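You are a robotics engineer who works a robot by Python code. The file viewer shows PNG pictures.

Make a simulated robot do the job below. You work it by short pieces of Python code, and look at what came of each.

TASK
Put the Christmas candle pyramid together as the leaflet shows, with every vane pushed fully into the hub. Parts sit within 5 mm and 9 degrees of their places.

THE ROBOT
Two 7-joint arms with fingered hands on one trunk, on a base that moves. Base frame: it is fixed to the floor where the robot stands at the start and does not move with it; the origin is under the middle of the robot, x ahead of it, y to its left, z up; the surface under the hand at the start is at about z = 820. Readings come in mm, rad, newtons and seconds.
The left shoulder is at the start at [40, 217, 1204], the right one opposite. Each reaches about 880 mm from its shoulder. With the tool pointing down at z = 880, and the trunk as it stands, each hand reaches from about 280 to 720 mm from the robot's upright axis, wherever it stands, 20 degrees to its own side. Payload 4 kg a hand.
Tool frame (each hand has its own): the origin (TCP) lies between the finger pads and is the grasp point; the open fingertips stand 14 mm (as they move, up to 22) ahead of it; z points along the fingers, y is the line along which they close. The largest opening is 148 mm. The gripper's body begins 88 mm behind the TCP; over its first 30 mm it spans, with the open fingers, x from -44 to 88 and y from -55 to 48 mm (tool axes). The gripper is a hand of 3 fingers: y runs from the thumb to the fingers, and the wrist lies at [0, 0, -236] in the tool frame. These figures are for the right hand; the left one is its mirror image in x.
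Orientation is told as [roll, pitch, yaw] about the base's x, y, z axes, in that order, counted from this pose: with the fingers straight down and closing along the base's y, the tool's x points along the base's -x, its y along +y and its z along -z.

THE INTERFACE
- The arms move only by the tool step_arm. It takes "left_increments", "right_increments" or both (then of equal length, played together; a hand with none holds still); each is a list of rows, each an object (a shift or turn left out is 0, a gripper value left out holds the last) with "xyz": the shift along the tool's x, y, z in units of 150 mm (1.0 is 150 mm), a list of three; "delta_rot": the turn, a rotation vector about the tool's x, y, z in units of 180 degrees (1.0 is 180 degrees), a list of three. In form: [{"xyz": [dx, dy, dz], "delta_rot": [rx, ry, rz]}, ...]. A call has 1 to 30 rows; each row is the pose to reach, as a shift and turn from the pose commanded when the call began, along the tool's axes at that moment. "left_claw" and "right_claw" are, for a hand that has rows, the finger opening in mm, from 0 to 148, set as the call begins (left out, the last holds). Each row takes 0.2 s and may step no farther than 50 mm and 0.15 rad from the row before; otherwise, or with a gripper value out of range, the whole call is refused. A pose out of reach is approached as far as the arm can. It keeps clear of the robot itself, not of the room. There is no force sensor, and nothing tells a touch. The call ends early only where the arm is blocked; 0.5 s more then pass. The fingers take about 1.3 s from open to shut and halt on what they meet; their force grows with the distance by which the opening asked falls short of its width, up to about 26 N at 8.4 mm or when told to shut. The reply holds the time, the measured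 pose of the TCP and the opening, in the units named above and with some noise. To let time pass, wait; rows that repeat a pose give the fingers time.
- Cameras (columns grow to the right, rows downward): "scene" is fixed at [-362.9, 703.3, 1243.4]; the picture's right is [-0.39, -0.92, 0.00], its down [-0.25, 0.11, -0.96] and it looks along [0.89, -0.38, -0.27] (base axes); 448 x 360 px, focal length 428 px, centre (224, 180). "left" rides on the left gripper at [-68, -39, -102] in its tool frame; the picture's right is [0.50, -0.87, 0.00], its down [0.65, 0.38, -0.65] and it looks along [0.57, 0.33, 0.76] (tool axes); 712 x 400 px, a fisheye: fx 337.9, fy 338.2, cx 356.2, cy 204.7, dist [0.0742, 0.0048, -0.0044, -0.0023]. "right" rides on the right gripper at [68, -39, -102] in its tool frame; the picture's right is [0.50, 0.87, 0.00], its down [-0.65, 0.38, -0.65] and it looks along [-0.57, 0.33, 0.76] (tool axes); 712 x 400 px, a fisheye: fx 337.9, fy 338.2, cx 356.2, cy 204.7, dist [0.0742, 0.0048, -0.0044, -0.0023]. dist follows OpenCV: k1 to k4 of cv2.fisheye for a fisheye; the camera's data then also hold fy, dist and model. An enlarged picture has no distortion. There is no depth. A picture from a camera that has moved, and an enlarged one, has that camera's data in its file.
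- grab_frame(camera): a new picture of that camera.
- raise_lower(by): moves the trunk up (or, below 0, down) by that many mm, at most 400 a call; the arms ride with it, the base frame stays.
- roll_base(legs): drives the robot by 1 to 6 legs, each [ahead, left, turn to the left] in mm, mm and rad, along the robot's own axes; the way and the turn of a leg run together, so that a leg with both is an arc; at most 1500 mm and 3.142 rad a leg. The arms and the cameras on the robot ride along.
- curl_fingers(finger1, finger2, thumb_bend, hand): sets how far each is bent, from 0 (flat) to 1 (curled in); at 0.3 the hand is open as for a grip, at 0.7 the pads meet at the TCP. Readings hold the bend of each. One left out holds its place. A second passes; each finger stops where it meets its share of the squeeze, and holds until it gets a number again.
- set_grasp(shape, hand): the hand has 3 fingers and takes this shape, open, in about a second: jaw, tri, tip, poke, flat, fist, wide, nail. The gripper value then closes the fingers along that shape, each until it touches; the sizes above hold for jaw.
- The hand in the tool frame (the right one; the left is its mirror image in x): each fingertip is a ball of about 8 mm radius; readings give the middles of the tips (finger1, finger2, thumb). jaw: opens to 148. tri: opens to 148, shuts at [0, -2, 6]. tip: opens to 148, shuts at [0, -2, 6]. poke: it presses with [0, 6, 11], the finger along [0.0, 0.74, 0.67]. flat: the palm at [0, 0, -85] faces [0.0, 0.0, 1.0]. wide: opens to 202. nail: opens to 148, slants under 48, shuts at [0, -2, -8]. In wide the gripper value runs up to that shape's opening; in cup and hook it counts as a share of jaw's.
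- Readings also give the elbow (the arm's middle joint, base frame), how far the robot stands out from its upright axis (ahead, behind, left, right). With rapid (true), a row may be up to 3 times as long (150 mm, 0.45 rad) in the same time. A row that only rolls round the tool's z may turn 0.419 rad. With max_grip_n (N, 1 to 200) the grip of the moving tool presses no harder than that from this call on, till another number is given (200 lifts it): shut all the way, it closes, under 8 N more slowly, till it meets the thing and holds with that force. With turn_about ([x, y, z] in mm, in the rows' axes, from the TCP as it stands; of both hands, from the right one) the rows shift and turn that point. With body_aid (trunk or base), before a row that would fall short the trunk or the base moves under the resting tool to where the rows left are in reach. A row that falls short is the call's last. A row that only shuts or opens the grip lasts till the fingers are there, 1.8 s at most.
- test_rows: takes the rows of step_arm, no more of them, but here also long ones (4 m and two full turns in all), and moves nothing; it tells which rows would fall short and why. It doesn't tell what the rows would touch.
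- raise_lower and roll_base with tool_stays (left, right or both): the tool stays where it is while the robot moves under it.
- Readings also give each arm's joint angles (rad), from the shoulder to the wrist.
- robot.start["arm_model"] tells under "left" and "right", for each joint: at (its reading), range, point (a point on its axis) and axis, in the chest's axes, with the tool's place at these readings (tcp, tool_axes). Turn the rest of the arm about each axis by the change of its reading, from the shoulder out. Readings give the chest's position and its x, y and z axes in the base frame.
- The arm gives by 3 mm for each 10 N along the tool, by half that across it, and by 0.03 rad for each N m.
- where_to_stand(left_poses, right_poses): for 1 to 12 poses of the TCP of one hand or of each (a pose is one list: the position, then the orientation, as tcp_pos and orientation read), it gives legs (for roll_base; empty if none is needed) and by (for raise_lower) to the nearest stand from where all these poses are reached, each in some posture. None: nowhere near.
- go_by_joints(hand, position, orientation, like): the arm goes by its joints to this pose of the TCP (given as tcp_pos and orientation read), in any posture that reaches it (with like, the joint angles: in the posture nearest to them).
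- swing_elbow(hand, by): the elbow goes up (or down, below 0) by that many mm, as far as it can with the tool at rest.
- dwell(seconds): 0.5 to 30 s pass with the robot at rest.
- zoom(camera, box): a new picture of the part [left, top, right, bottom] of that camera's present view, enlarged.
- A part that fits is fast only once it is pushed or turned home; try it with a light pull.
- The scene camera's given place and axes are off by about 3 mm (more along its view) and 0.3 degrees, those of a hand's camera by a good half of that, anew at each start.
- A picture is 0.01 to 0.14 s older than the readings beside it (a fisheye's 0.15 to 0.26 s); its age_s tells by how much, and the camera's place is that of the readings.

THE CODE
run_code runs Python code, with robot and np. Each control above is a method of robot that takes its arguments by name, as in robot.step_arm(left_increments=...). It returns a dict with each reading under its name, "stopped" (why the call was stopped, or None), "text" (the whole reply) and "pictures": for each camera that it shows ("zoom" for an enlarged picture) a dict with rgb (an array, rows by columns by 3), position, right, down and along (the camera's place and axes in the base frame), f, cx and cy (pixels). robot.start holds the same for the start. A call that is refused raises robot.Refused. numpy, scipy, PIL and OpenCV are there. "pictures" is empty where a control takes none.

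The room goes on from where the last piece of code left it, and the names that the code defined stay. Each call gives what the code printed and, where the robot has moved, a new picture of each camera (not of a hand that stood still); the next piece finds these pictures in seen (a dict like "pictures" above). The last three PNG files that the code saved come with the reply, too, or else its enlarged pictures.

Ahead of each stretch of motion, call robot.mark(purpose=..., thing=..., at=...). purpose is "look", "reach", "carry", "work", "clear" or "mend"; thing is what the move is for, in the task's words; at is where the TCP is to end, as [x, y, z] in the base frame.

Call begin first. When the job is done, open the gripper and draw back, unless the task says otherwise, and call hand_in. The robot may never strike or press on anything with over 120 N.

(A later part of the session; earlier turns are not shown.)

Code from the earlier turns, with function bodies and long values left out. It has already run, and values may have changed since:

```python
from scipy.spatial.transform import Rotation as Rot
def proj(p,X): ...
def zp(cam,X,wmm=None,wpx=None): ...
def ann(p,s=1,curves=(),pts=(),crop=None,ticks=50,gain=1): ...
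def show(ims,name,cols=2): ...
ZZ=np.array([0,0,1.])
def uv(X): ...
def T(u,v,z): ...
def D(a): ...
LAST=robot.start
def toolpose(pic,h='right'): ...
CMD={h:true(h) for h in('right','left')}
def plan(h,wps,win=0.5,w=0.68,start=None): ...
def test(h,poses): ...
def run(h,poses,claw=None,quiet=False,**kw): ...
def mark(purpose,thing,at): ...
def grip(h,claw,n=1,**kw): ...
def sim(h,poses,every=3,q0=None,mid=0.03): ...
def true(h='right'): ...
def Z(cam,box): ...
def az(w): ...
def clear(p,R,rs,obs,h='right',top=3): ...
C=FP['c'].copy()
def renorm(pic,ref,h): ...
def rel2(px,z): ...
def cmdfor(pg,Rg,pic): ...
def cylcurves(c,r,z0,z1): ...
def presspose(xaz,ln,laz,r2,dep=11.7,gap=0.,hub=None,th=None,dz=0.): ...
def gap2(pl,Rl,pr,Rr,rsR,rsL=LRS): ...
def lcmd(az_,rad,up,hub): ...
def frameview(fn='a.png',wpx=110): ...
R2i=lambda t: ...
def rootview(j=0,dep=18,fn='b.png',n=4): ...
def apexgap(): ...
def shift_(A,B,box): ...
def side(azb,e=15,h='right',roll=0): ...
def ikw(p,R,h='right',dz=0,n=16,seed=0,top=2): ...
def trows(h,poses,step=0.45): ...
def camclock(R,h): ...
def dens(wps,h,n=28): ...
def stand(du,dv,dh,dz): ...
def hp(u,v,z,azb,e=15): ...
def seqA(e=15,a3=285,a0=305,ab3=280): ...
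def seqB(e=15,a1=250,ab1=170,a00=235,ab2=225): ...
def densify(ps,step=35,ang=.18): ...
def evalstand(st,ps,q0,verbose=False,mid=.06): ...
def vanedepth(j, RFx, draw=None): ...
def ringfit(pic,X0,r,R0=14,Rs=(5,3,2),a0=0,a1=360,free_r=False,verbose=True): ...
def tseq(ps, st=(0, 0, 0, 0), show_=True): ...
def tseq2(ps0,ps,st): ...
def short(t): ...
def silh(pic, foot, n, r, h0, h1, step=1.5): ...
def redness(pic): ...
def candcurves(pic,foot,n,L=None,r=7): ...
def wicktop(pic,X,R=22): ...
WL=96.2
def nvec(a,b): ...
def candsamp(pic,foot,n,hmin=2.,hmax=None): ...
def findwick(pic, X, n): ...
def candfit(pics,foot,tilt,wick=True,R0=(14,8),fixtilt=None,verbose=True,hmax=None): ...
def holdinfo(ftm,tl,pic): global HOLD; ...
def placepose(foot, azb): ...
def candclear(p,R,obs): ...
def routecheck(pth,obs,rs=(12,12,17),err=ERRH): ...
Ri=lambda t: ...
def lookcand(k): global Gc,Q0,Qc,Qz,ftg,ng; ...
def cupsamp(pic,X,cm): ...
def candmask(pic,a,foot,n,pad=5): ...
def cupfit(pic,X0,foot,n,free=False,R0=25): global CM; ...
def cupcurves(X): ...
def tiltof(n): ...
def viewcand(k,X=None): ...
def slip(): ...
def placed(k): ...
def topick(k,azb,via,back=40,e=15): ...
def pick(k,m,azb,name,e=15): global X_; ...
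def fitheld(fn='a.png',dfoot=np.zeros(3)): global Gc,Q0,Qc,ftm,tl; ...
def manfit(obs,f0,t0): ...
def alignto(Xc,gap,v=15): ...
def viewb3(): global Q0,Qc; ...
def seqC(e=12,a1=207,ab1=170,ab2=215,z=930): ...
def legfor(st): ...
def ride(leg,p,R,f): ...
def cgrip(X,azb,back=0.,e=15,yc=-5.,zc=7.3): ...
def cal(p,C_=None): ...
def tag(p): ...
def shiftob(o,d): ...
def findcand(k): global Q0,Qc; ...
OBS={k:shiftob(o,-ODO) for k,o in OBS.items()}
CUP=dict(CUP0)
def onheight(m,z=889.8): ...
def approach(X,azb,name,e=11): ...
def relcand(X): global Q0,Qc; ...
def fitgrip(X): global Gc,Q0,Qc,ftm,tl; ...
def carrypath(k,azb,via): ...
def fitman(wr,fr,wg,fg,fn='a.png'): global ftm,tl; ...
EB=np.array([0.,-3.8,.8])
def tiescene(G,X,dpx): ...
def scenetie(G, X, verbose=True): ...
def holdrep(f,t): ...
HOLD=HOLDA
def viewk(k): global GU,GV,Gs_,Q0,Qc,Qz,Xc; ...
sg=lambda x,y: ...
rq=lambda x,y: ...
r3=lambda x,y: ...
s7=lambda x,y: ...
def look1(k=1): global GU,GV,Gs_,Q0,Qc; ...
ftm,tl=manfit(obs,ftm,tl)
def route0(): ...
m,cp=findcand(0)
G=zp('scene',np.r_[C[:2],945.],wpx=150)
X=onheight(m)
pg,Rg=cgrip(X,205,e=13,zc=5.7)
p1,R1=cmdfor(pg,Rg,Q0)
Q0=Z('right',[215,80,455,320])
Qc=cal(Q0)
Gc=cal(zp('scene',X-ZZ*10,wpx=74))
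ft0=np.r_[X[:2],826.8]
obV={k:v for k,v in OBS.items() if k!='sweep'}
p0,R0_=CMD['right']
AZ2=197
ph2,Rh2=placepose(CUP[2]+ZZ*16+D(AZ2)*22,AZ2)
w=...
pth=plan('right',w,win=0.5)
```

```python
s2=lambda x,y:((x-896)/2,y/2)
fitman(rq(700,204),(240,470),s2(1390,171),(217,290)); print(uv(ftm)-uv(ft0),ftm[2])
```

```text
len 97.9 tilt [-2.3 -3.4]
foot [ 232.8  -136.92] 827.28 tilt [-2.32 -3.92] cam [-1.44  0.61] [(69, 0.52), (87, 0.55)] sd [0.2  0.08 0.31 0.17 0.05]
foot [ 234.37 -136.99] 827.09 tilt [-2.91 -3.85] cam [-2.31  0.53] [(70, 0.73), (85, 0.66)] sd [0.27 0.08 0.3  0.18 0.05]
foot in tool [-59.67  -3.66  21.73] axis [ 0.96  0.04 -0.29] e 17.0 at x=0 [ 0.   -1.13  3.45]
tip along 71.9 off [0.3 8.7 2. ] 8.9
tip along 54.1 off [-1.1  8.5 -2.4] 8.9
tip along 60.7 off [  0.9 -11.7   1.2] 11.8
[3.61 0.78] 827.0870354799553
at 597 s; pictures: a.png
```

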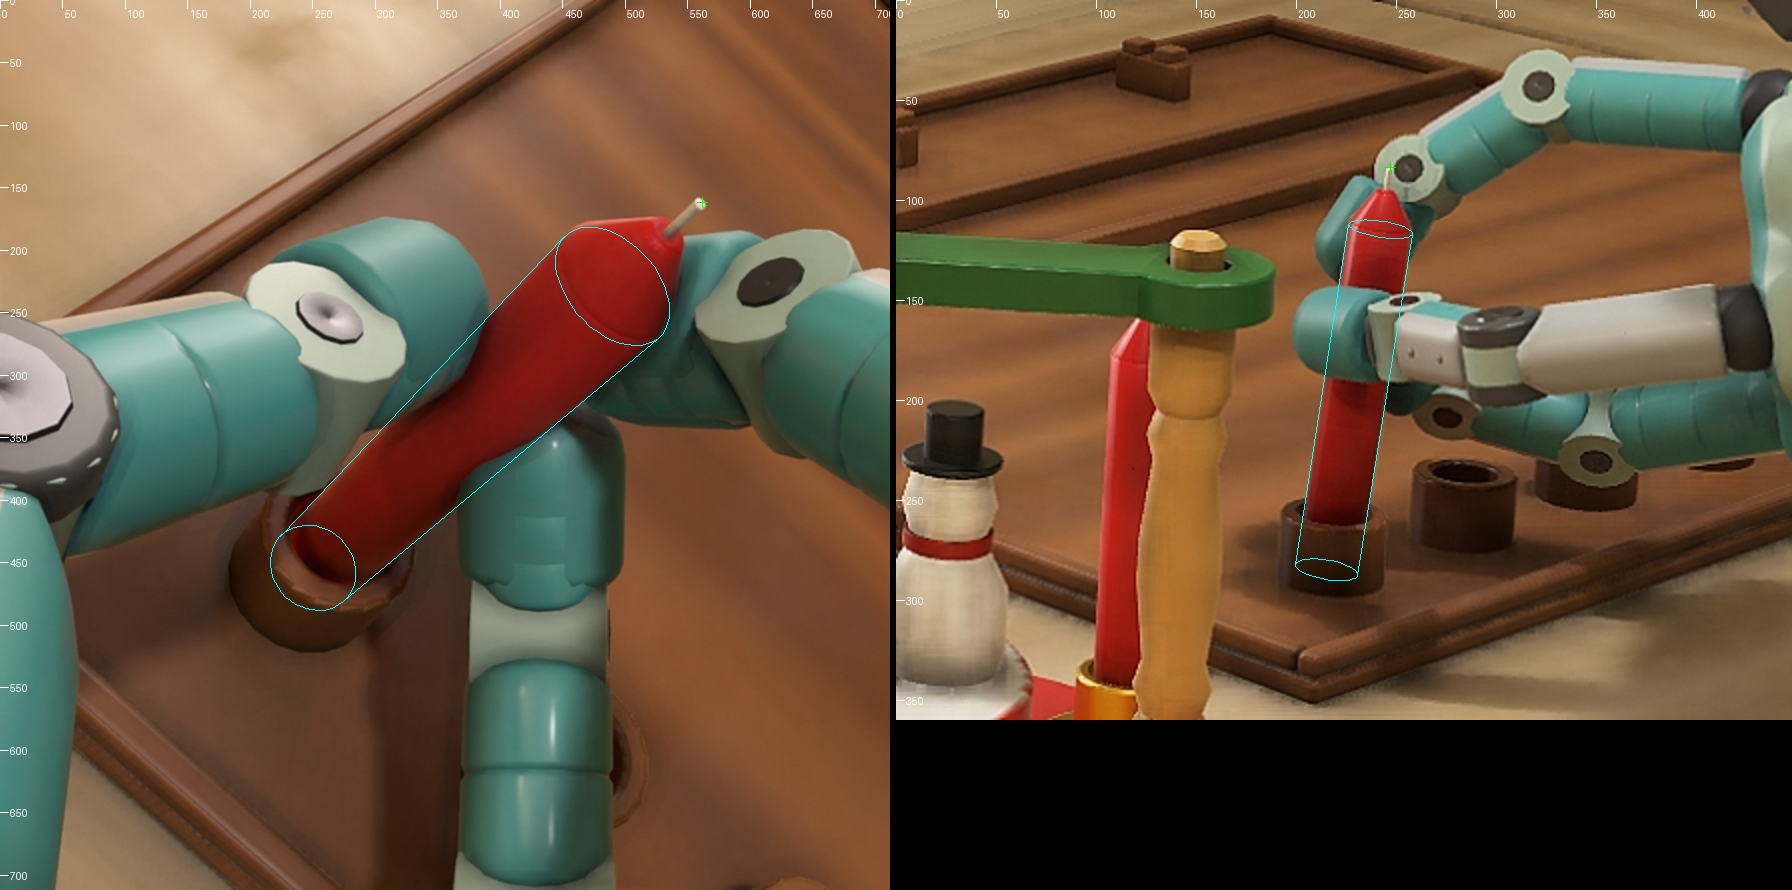

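```python
HOLD3=(np.array([-49.,-16,44]),np.array([.72,.22,-.66])/np.linalg.norm([.72,.22,-.66]))
holdinfo(ftm,tl,Q0); H0=HOLD; n_=nvec(*tl)
ph2,Rh2=placepose(CUP[2]+ZZ*14+D(AZ2)*18,AZ2)
w=[(p0+n_*6,R0_,20),(p0+n_*20,R0_,50),(p0+n_*20+ZZ*18,R0_,70),(T(110,-120,931),side(207,15),210),(T(32,-10,934),side(205,16),210),(T(36,62,934),side(200,17),170),(ph2-EB,Rh2,90)]
pth=plan('right',w,win=0.45)
obN={k:v for k,v in OBS.items() if k!='ccup0'}
routecheck(pth,obN,rs=(9,12,14),err=EB); HOLD=HOLD3; routecheck(pth[4:],obN,rs=(9,12,14),err=EB); HOLD=H0
r=test('right',pth); print(uv(ph2),ph2[2])
```

```text
18 rows; hand [(20.6, 'ccup1', 'f2m', 0), (26.4, 'floor', 'f2m', 0), (34.9, 'sweep', 'f1m', 17), (42.6, 'ccup2', 'f2m', 0)] candle (-0.2, 'floor', 0)
14 rows; hand [(34.4, 'ccup1', 'f2m', 0), (34.9, 'sweep', 'f1m', 13), (41.0, 'floor', 'f2m', 0), (51.0, 'ccup2', 'f2m', 0)] candle (14.7, 'b2', 13)
18 rows: every row is in reach
right fingertips at the last pose, as now bent (base frame): [[340.0, 182.0, 941.0], [336.0, 179.0, 922.0], [328.0, 199.0, 930.0]]
[61.28 97.82] 931.0131197612882
at 597 s; pictures: scene
```

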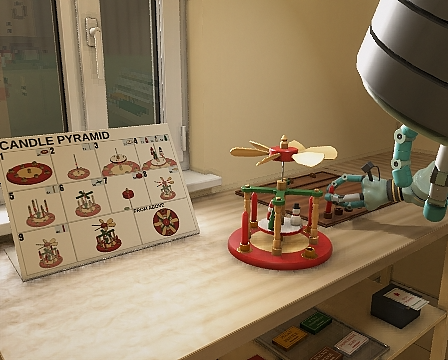

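```python
mark('carry','last candle into its holder',placepose(CUP[2]-ZZ*14,AZ2)[0])
run('right',pth)
lookcand(2); Q0=Z('right',[215,80,455,320]); Qc=cal(Q0)
show([ann(Qc,1.25,candcurves(Qc,ftg,ng)+cupcurves(CUP[2]),pts=[ftg+ng*WL],gain=1.2),ann(Gc,2,candcurves(Gc,ftg,ng))],'a.png'); print(LAST['right_fingertips'])
```

```text
t=601.4 right uv=[62.41 98.6 ] z=931.6 err=[ 0.9  -2.77  1.44] rot=[-0.   -0.06 -0.01] w=16.9 bend=[0.68, 0.68, 0.66] q=[1.096, 0.752, -1.848, 2.309, 1.979, 2.313, -0.616] elbow=[ -16. -202.],1069.5 chest=1208.0 stopped=None
[[11.7, 6.3, 4.0], [-11.4, 6.4, 4.1], [-0.8, -12.9, 5.2]]
at 601 s; pictures: scene, right, a.png
```

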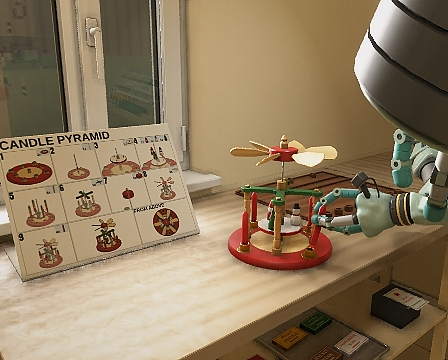

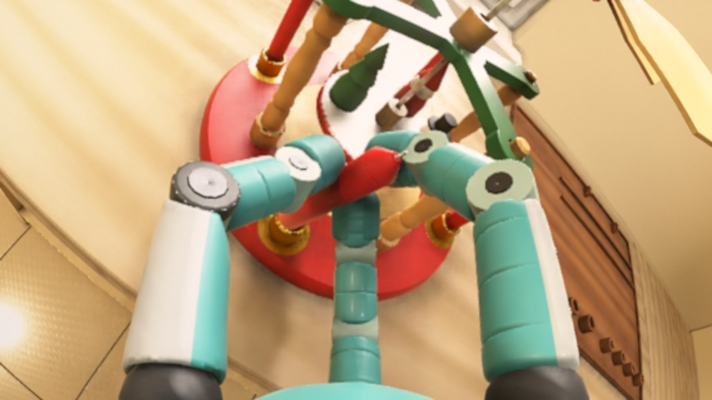

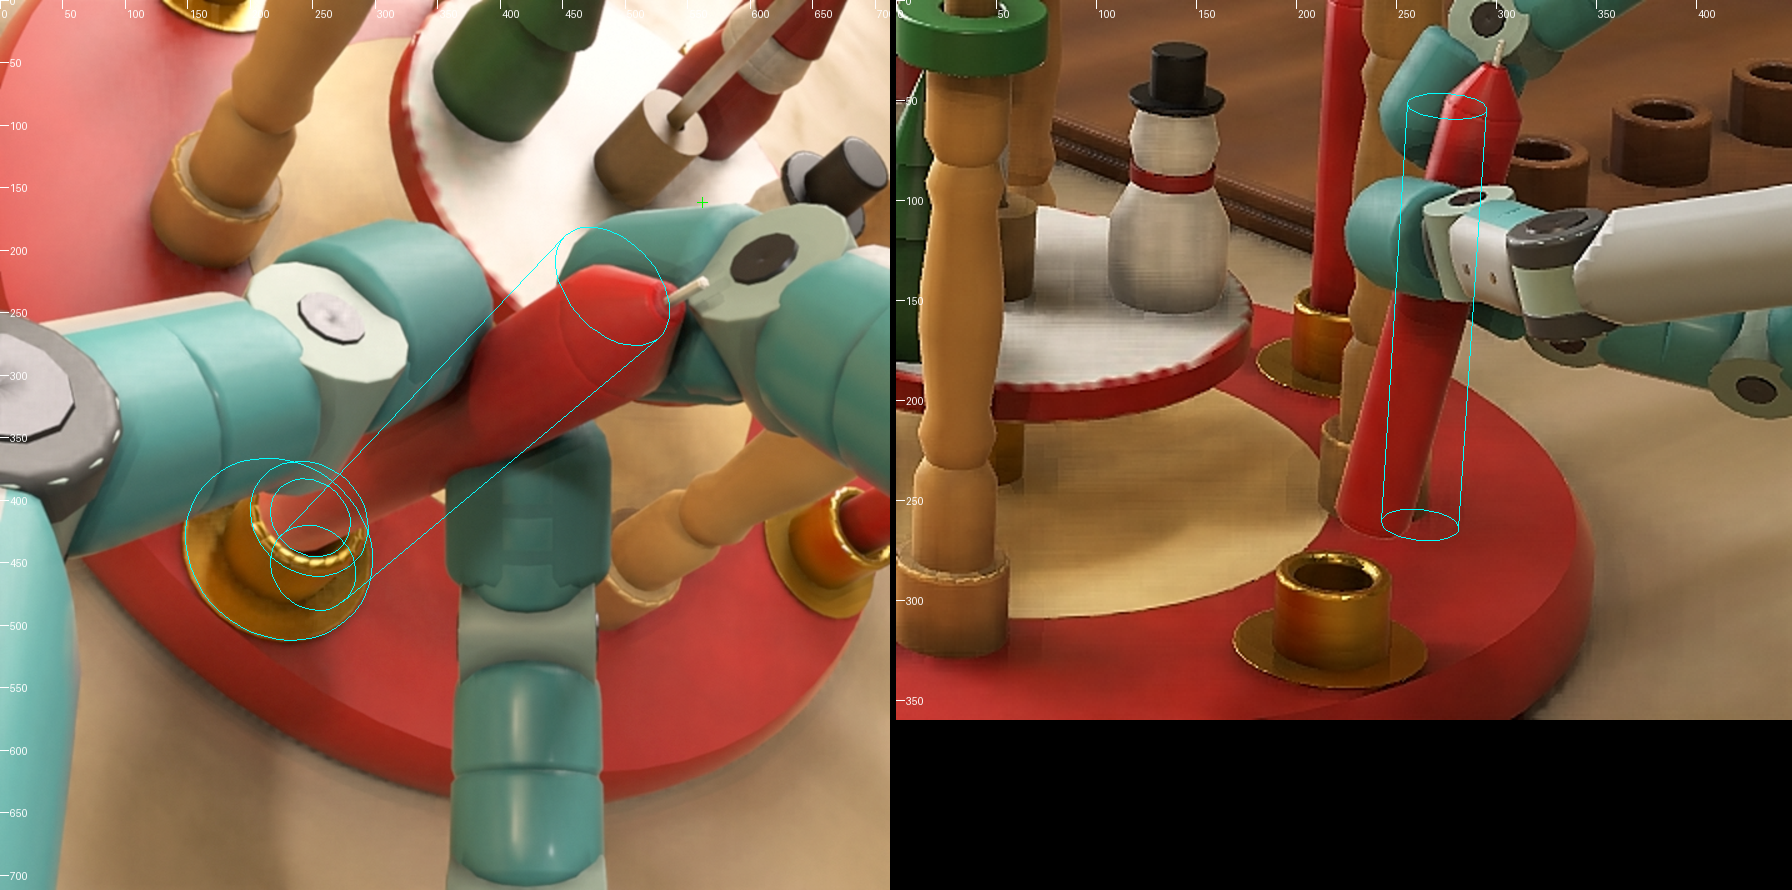

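```python
fitman(rq(706,283),rq(300,512),s2(1502,40),s2(1374,522)); print(uv(ftm)-uv(CUP[2]),(ftm-CUP[2])[2])
Qz=cal(renorm(zp('right',CUP[2],wpx=119),Q0,'right')); Xc=cupfit(Qz,CUP[2],ftm,nvec(*tl),R0=30); Gs_=scenetie(Gc,Xc)
show([ann(Qz,1.25,candcurves(Qz,ftm,nvec(*tl))+cupcurves(Xc))],'b.png')
```

```text
len 96.6 tilt [-8.2 -6.5]
foot [ 70.73 108.71] 869.03 tilt [-8.04 -7.05] cam [-0.56 -0.19] [(57, 0.7), (89, 0.49)] sd [0.23 0.07 0.36 0.14 0.08]
foot [ 70.76 108.68] 869.01 tilt [-8.04 -7.04] cam [-0.56 -0.17] [(56, 0.59), (88, 0.55)] sd [0.23 0.06 0.35 0.15 0.07]
foot in tool [-56.51  -8.81  29.26] axis [ 0.89  0.11 -0.45] e 26.5 at x=0 [ 0.   -1.54  0.8 ]
tip along 73.5 off [3.  6.7 7.6] 10.6
tip along 53.0 off [-1.9  9.2 -1.5] 9.5
tip along 59.7 off [  2.7 -10.9   2.6] 11.5
[-10.55   3.55] 15.506345861979185
cup shift [-0.4   0.36] [(51, 0.5), (18, 1.2), (5, 0.4), (5, 0.8)] {}
scene tie px [ 0.76 -1.53] n 72 med 0.51
at 601 s; pictures: a.png, b.png
```

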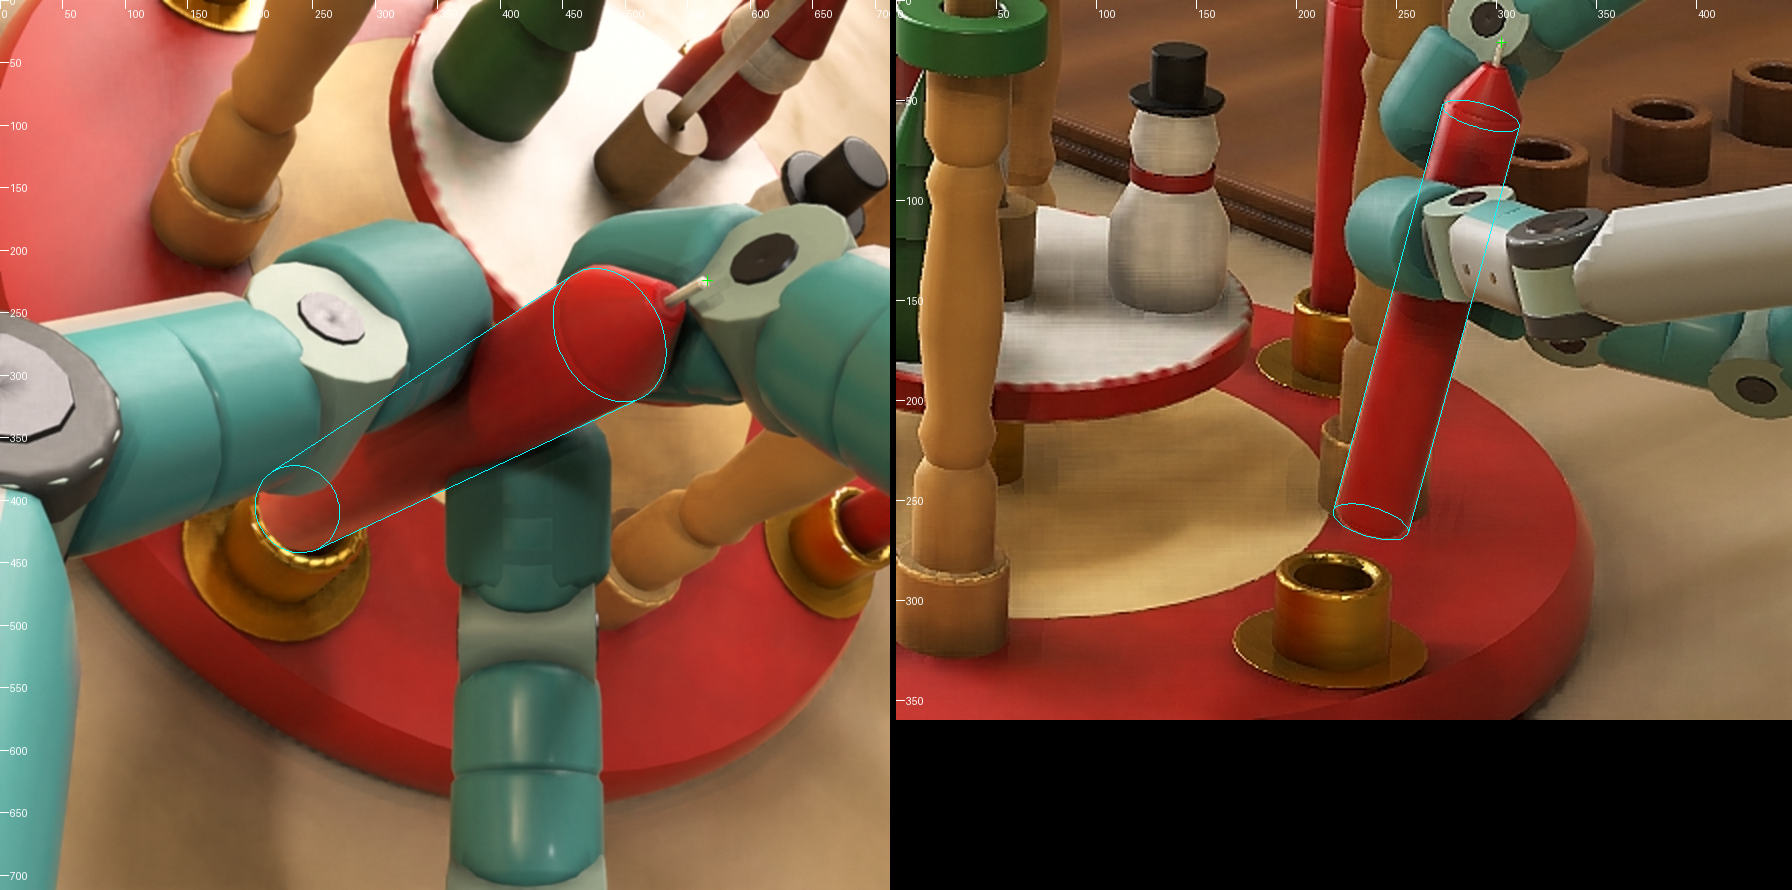

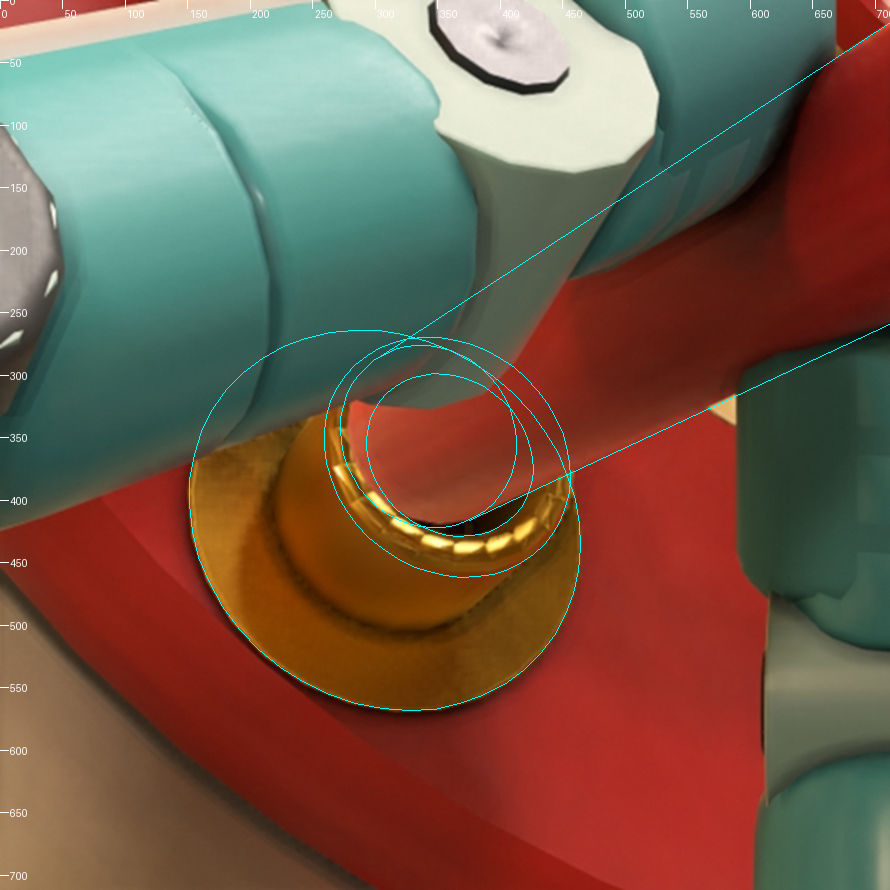

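```python
f2_,t2_,P_=candfit([Qc,Gs_],ftm,tl,wpts=[rq(706,283),s2(1502,40)]); ftm,tl=f2_,t2_; holdinfo(ftm,tl,Q0)
pth,e_=alignto(Xc,3.5,v=22); print(e_)
p1,R1=pth[-1]; print(uv(p1),p1[2],az(-R1[:,2]),np.degrees(np.arcsin(-R1[2,2])))
routecheck(pth,OBS,rs=(13,13,13),err=e_)
c_=min(clear(p+e_,R,13,OBS)[0][0] for p,R in pth); t_=trows('right',pth+[(p1-ZZ*19,R1)]); print(c_,t_)
if c_>10 and 'every row' in t_:
    run('right',pth,max_grip_n=5); viewk(2); print(LAST['right_fingertips'])
```

```text
foot [ 70.79 108.67] 868.96 tilt [-8.02 -7.04] cam [-0.3  -0.73] [(56, 0.58), (88, 0.57)] sd [0.23 0.06 0.35 0.15 0.08]
[ 0.   -2.32  1.69]
[ 81.22 106.11] 919.586840421171 195.18911775720633 26.63365950535004
8 rows; hand [(24.7, 'sweep', 'f1p', 5), (42.1, 'xarm40', 'f1m', 6), (43.0, 'post3', 'f1m', 6), (43.7, 'snow', 'f1t', 7)] candle (1.5, 'b2', 7)
24.7 every row is in reach
t=603.3 right uv=[ 82.58 102.16] z=920.6 err=[ 2.29 -3.5   1.03] rot=[ 0.15 -0.18 -0.17] w=14.1 bend=[0.69, 0.66, 0.68] q=[1.155, 0.766, -1.766, 2.264, 2.349, 2.152, -0.606] elbow=[ -11. -200.],1087.3 chest=1208.0 stopped=None
cup shift [0.78 1.1 ] [(41, 0.2), (17, 1.1), (16, 0.3), (7, 0.3)] {}
scene tie px [ 3.96 -1.11] n 73 med 0.44
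model foot - cup [ 0.46 -0.98] 2.36 tilt [-0.1 -0.1]
[[11.6, 4.9, 2.6], [-13.0, 7.3, 6.0], [0.5, -9.1, 3.7]]
at 603 s; pictures: scene, right, a.png
```

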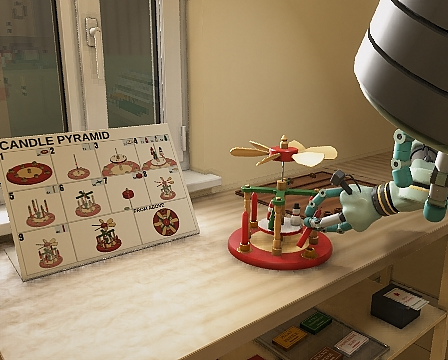

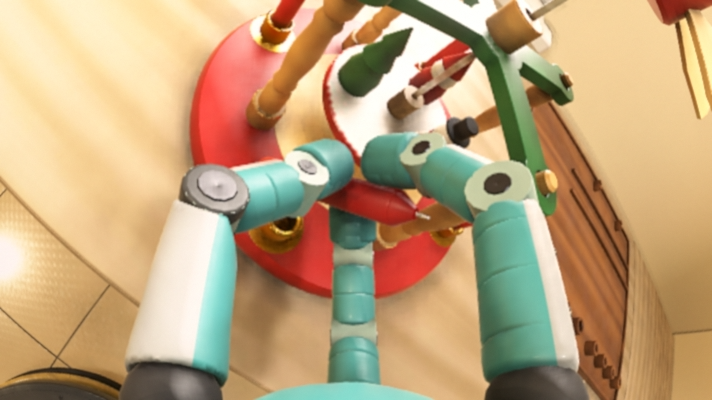

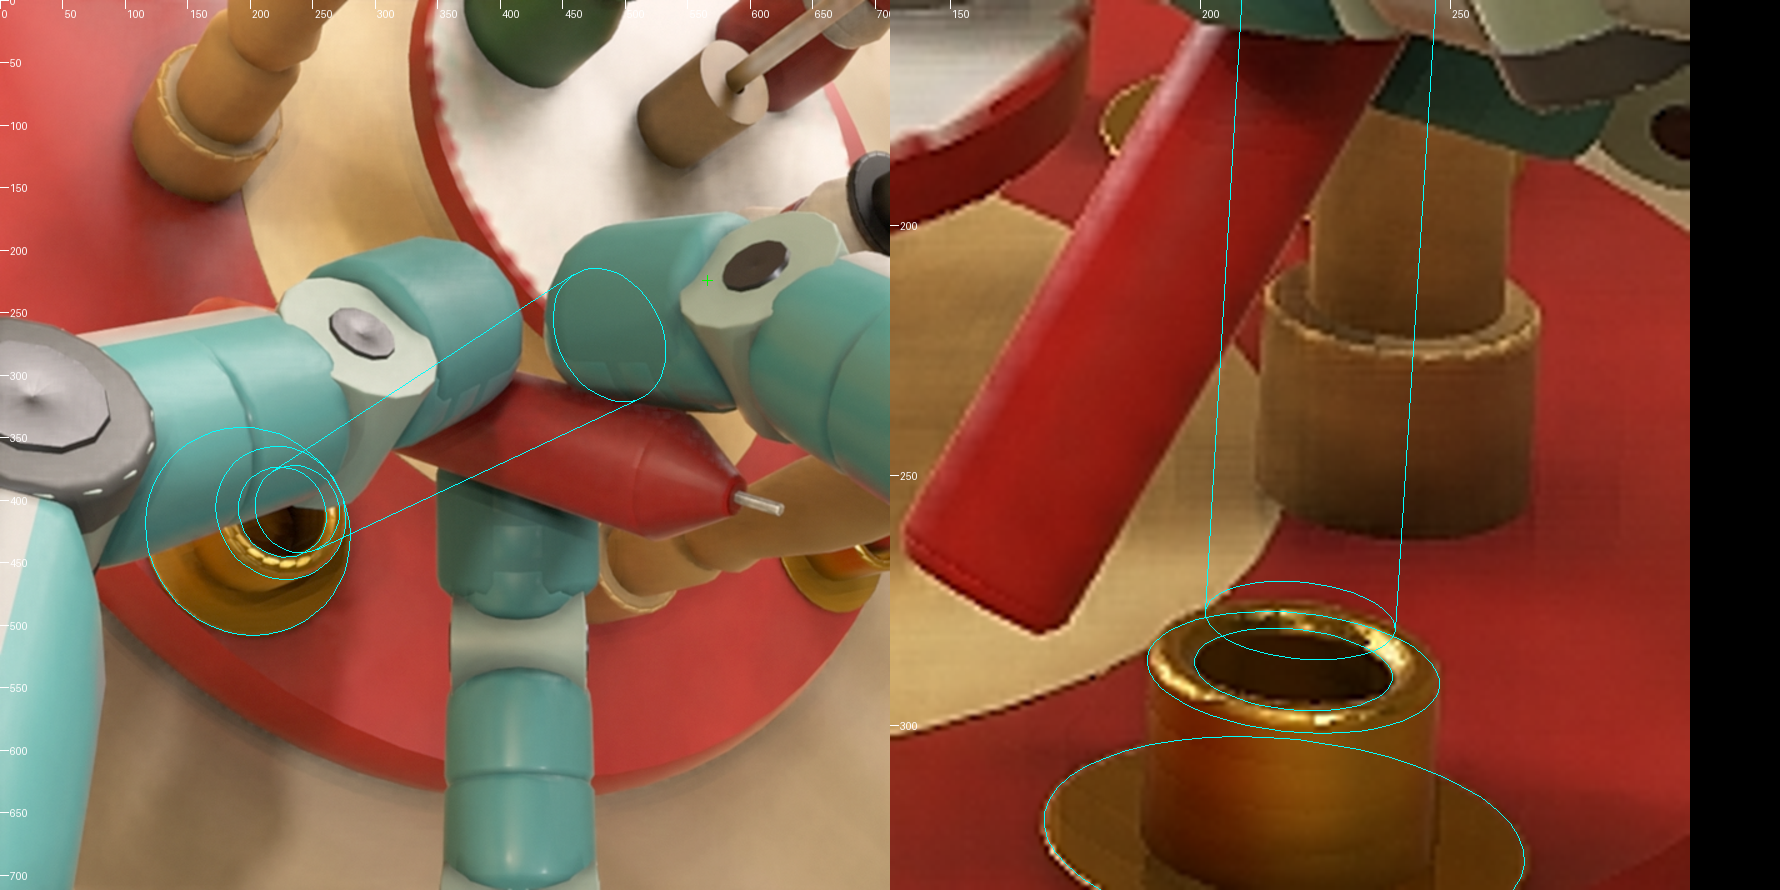

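```python
show([ann(Qc,1.25,[],gain=1.3),ann(Gs_,2.5,[],gain=1.5)],'a.png')
```

```text
at 603 s; pictures: none, as the robot has not moved
```

View /tmp/a.png

```text
The path /tmp/a.png does not exist. Please provide a valid path.
```

```python
import os; print(os.getcwd())
show([ann(Qc,1.25,[],gain=1.3),ann(Gs_,2.5,[],gain=1.4)],'c.png')
```

```text
/workdir/runs/start0
at 603 s; pictures: none, as the robot has not moved
```

```python
print([(f,os.path.getmtime(f),os.path.getsize(f)) for f in os.listdir('.') if f.endswith('.png')][:20])
```

```text
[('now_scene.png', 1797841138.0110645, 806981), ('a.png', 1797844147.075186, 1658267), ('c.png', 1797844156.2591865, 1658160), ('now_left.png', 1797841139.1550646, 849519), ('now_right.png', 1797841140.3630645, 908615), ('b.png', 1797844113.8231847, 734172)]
at 603 s; pictures: none, as the robot has not moved
```

View /workdir/runs/start0/c.png

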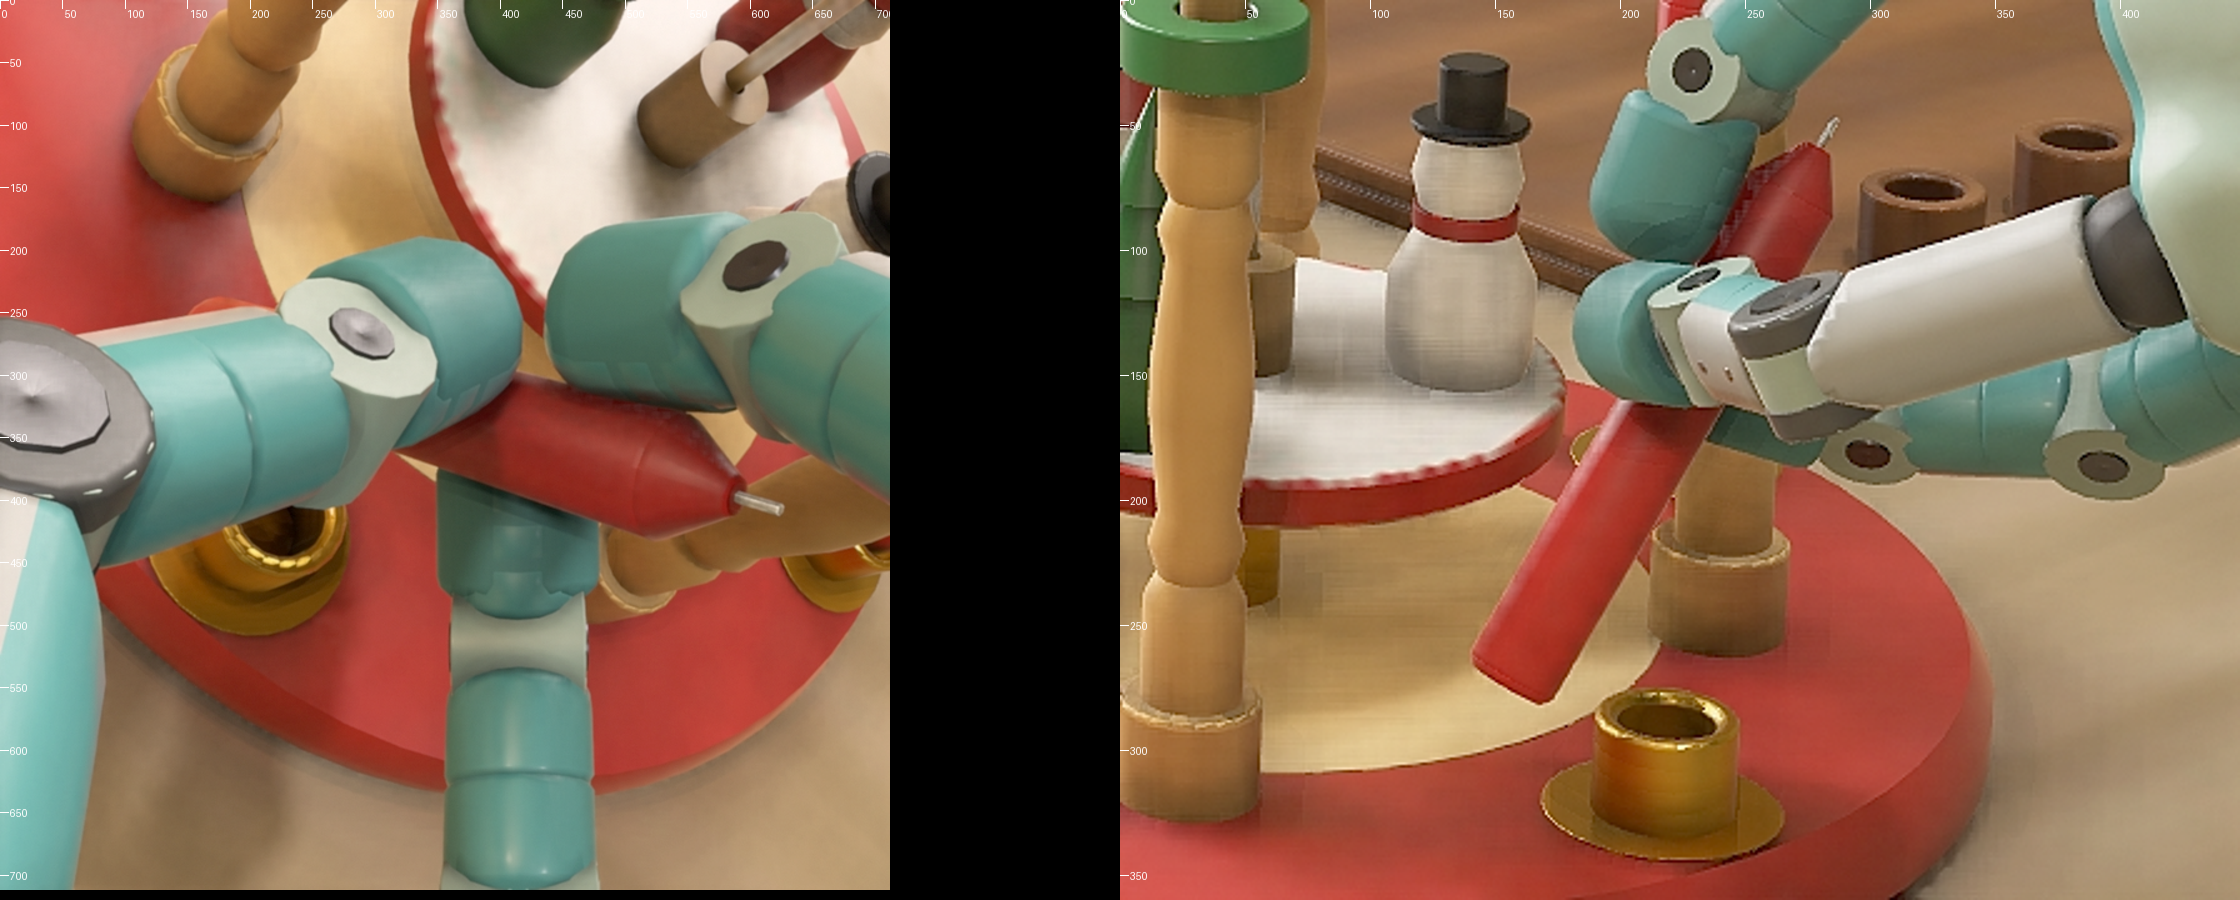

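```python
Gc=Gs_
fitman(rq(780,510),rq(228,338),(286.4,48),(156.8,271)); print(uv(ftm)-uv(Xc),(ftm-Xc)[2])
```

```text
len 95.7 tilt [-11.1 -30.2]
foot [ 92.43 129.79] 861.37 tilt [-10.5  -30.17] cam [0.45 0.03] [(47, 0.84), (97, 0.57)] sd [0.28 0.19 0.39 0.24 0.31]
foot [ 92.47 129.69] 861.38 tilt [-10.57 -30.07] cam [0.49 0.  ] [(50, 0.78), (98, 0.59)] sd [0.27 0.18 0.37 0.24 0.3 ]
foot in tool [-41.96 -28.13  41.14] axis [ 0.58  0.51 -0.63] e 39.3 at x=0 [ 0.    9.02 -4.67]
tip along 72.4 off [11.6 -4.1  7.3] 14.3
tip along 57.2 off [-4.2  6.1  1.1] 7.5
tip along 58.1 off [  8.8 -10.8  -0.7] 13.9
[10.39 23.45] 7.877037546358679
at 603 s; pictures: a.png
```

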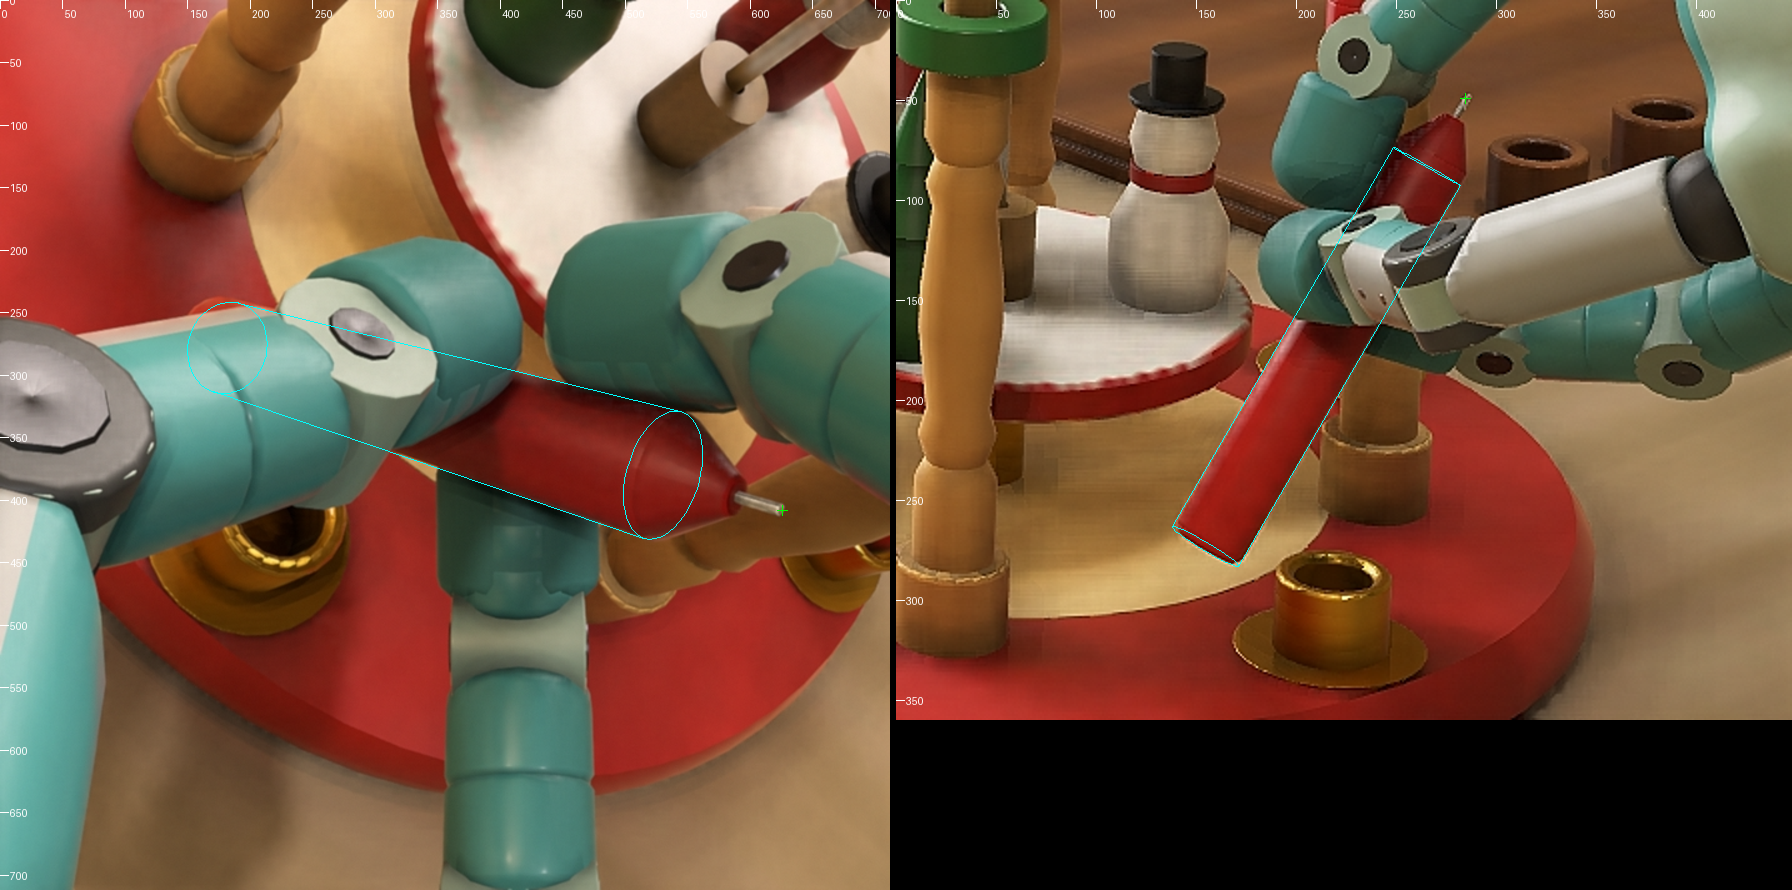

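```python
holdinfo(ftm,tl,Q0); p0,R0_=CMD['right']; pt,Rt=toolpose(Q0); e_=pt-p0
cands={}
for azb in (175,185,195,205):
    pg,Rg=placepose(Xc+ZZ*4,azb); p1,R1=cmdfor(pg,Rg,Q0)
    pm,Rm=placepose(Xc+ZZ*11,azb)
    pth=plan('right',[(p1+ZZ*6,R1,30,.5),(p1,R1,20)],win=0.3); cands[azb]=pth
    print(azb,uv(p1),p1[2].round(1),'turn',np.degrees(np.linalg.norm(Rot.from_matrix(R1@R0_.T).as_rotvec())).round(1)); routecheck(pth,OBS,rs=(13,15,10),err=e_)
    print('  end',clear(pg-ZZ*19,Rg,(13,15,10),OBS),trows('right',pth+[(p1-ZZ*19,R1)])); sim('right',pth,every=20)
```

```text
175 [ 81.57 115.61] 921.8 turn 31.3
9 rows; hand [(8.9, 'sweep', 'f1p', 5), (26.9, 'V2', 'f1p', 5), (37.0, 'xarm130', 'f1d', 6), (37.4, 'post2', 'f1d', 7)] candle (2.0, 'b2', 8)
  end [(27.2, 'sweep', 'body'), (32.4, 'b2', 'tht'), (37.5, 'post2', 'f1d')] every row is in reach
0 [ 81. 107.] 920.0 [ 1.15  0.74 -1.74  2.23  2.4   2.14 -0.63] e 0.0 elb [ -11. -195.] 1087.0 wr [-121.   55.] 1029.0
8 [ 82. 116.] 922.0 [ 1.3   0.57 -1.7   2.06  2.66  2.46 -1.19] e 0.0 elb [   4. -123.] 1118.0 wr [-100.  132.] 1072.0
185 [ 80.39 115.58] 921.8 turn 32.5
9 rows; hand [(9.8, 'sweep', 'f1p', 6), (27.9, 'V2', 'f1p', 6), (37.5, 'post2', 'f1t', 7), (37.6, 'xarm130', 'f1d', 6)] candle (2.0, 'b2', 8)
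  end [(27.5, 'sweep', 'body'), (32.4, 'b2', 'tht'), (37.5, 'post2', 'f1t')] every row is in reach
0 [ 81. 107.] 920.0 [ 1.15  0.75 -1.74  2.23  2.4   2.12 -0.63] e 0.0 elb [ -11. -197.] 1087.0 wr [-121.   53.] 1029.0
8 [ 80. 116.] 922.0 [ 1.26  0.65 -1.67  2.15  2.71  2.26 -1.2 ] e 0.0 elb [   2. -157.] 1112.0 wr [-101.  100.] 1072.0
195 [ 79.24 115.35] 921.8 turn 36.5
10 rows; hand [(10.1, 'sweep', 'f1p', 6), (29.1, 'V2', 'f1p', 7), (37.5, 'post2', 'f1t', 8), (38.3, 'xarm130', 'f1d', 7)] candle (2.0, 'b2', 9)
  end [(26.6, 'sweep', 'body'), (32.4, 'b2', 'tht'), (37.6, 'post2', 'f1t')] every row is in reach
0 [ 81. 107.] 920.0 [ 1.15  0.75 -1.74  2.23  2.4   2.11 -0.63] e 0.0 elb [ -12. -199.] 1087.0 wr [-121.   51.] 1028.0
9 [ 79. 115.] 922.0 [ 1.23  0.75 -1.65  2.21  2.78  2.03 -1.21] e 0.0 elb [  -3. -192.] 1110.0 wr [-96.  69.] 1072.0
205 [ 78.14 114.92] 921.8 turn 42.4
11 rows; hand [(10.0, 'sweep', 'f1p', 7), (30.6, 'V2', 'f1p', 8), (38.2, 'post2', 'f1t', 8), (39.1, 'post3', 'f2m', 9)] candle (2.0, 'b2', 10)
  end [(24.5, 'sweep', 'body'), (32.4, 'b2', 'tht'), (38.2, 'post2', 'f1t')] every row is in reach
0 [ 81. 106.] 920.0 [ 1.15  0.76 -1.74  2.23  2.4   2.1  -0.62] e 0.0 elb [ -12. -201.] 1086.0 wr [-121.   50.] 1027.0
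10 [ 78. 115.] 922.0 [ 1.11  0.85 -1.51  2.24  2.83  1.79 -1.31] e 13.9 elb [ -18. -232.] 1093.0 wr [-87.  38.] 1072.0
at 603 s; pictures: scene
```

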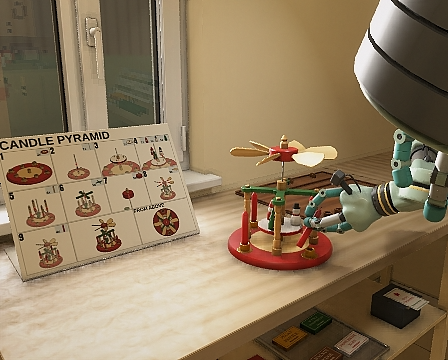

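```python
pg,Rg=placepose(Xc+ZZ*4,180); p1,R1=cmdfor(pg,Rg,Q0)
pth=plan('right',[(p1+ZZ*4,R1,30,.5),(p1,R1,20)],win=0.3); routecheck(pth,obV,rs=(13,15,10),err=e_)
mark('carry','last candle into its holder',p1-ZZ*18)
run('right',pth); Xc0=Xc.copy(); viewk(2); print(LAST['right_fingertips'])
```

```text
9 rows; hand [(28.6, 'V2', 'f1p', 6), (37.4, 'post2', 'f1d', 7), (37.5, 'xarm130', 'f1d', 7), (41.3, 'ten2', 'f1d', 7)] candle (2.0, 'b2', 8)
t=605.7 right uv=[ 80.87 111.64] z=922.8 err=[ 0.87 -3.88  1.03] rot=[ 0.   -0.12 -0.07] w=14.0 bend=[0.7, 0.66, 0.67] q=[1.288, 0.623, -1.693, 2.145, 2.653, 2.414, -1.216] elbow=[   5. -141.],1114.8 chest=1206.7 stopped=None
cup shift [1.13 0.27] [(46, 0.7), (11, 0.9), (10, 1.3), (8, 1.1)] {}
scene tie px [3.35 0.16] n 70 med 0.58
model foot - cup [-1.26  0.38] 4.59 tilt [0.1 0.1]
[[9.9, 5.3, 3.5], [-12.8, 6.2, 4.7], [0.0, -10.2, 5.1]]
at 606 s; pictures: scene, right, a.png
```

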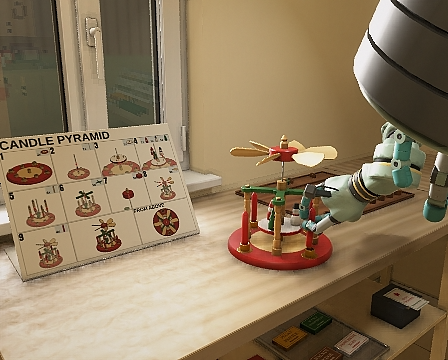

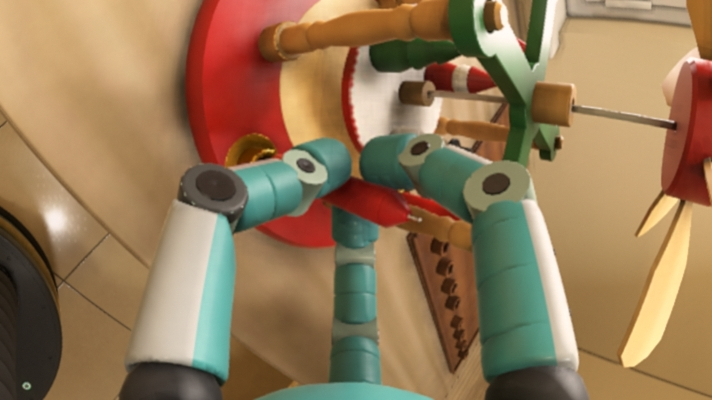

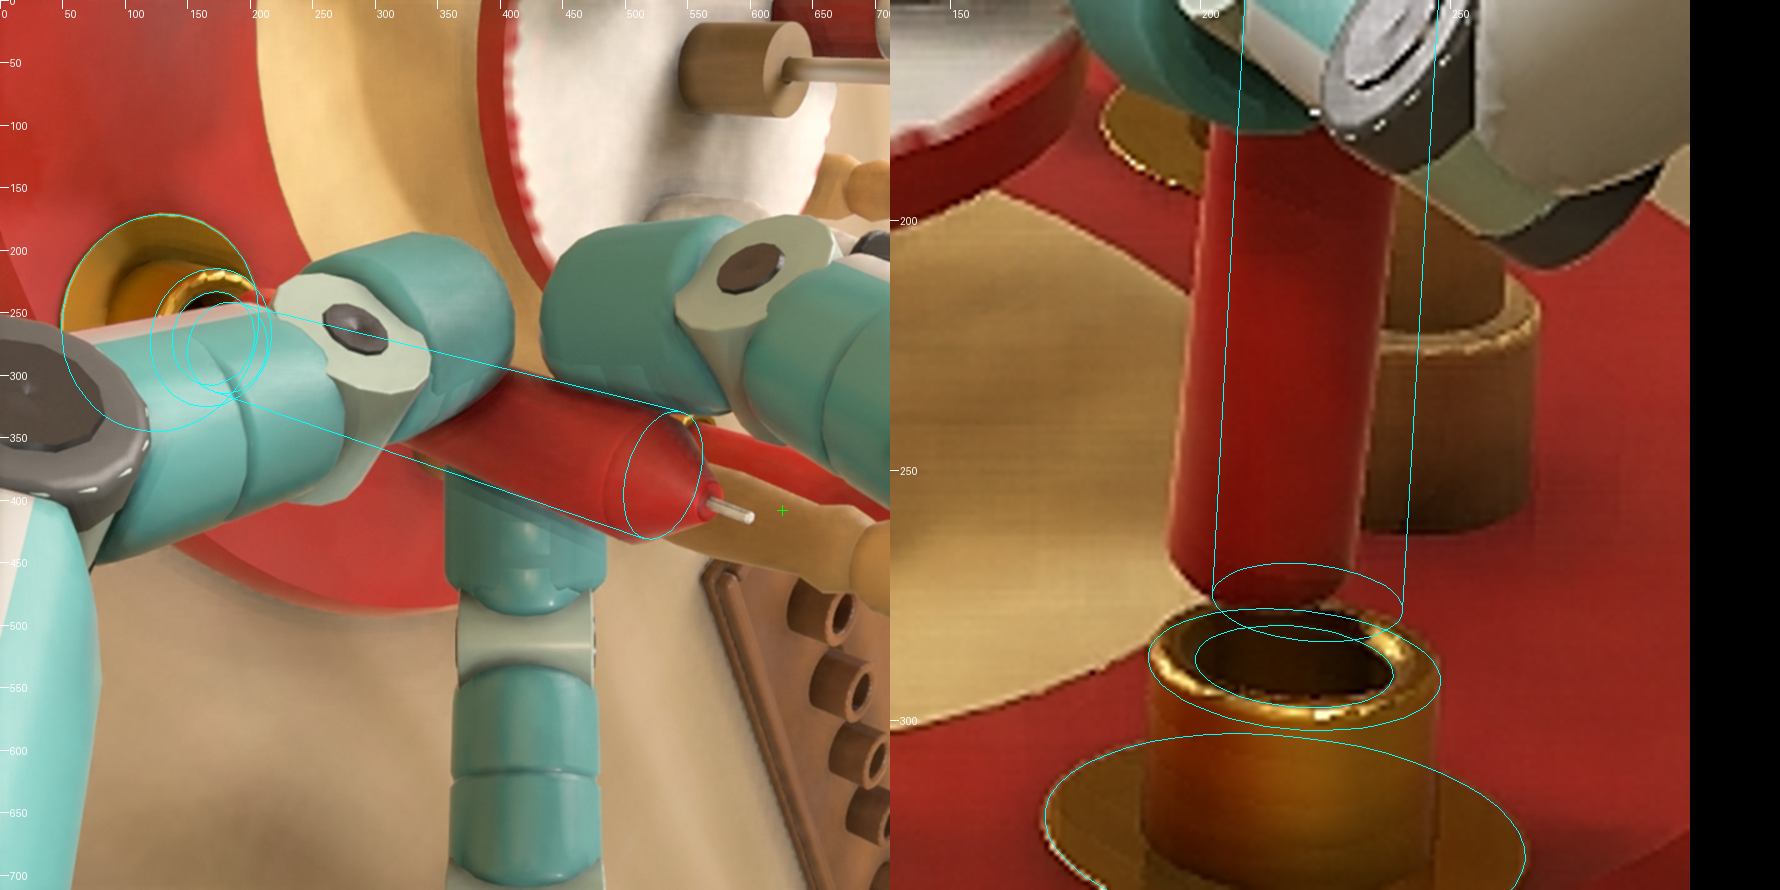

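```python
obs=[(Qc,'w',*rq(750,517)),(Qc,'s',*rq(410,442)),(Qc,'s',*rq(500,481)),(Qc,'s',*rq(600,528)),(Qc,'s',*rq(520,370)),(Qc,'r',*rq(603,470)),
     (Gs_,'sl',*sg(1206,150)),(Gs_,'sl',*sg(1171,520)),(Gs_,'sr',*sg(1392,200)),(Gs_,'sr',*sg(1358,520)),(Gs_,'b',*sg(1270,611))]
ftm,tl=manfit(obs,ftg,tiltof(ng)); print('foot-cup',(uv(ftm)-uv(Xc)).round(2),(ftm-Xc)[2].round(2)); holdrep(ftm,tl)
f2_,t2_,P_=candfit([Qc,Gs_],ftm,tl,wpts=[rq(750,517),tuple(proj(Gs_,ftm+nvec(*tl)*WL)[0])]); print('auto',(uv(f2_)-uv(Xc)).round(2),(f2_-Xc)[2].round(2),t2_)
n_=nvec(*tl)
show([ann(Qc,1.25,candcurves(Qc,ftm,n_)+cupcurves(Xc),pts=[ftm+n_*WL],gain=1.4),ann(Gs_,2,candcurves(Gs_,ftm,n_)+cupcurves(Xc),pts=[ftm+n_*WL],gain=1.5)],'a.png')
```

```text
foot [ 89.7 101.8] 856.8 tilt [-6.4  2.8] res [-0.3 -0.  -0.2 -1.1  0.5  2.   0.4 -2.   1.3 -2.   0.3 -0.1]
foot-cup [ 7.22 -3.58] 3.31
foot in tool [-41.31 -22.27  48.51] axis [ 0.55  0.43 -0.72] e 45.7
 tip along 72.3 off [11.3 -3.3  6.7] 13.5
 tip along 59.3 off [-4.2  3.1 -1.4] 5.5
 tip along 59.1 off [  8.7 -13.2  -1.2] 15.8
foot [ 86.41 104.76] 858.34 tilt [-5.57  2.5 ] cam [ 0.27 -0.11] [(36, 0.56), (77, 0.85)] sd [0.27 0.2  0.48 0.23 0.25]
auto [ 3.97 -0.65] 4.84 [-5.57  2.5 ]
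at 606 s; pictures: a.png
```

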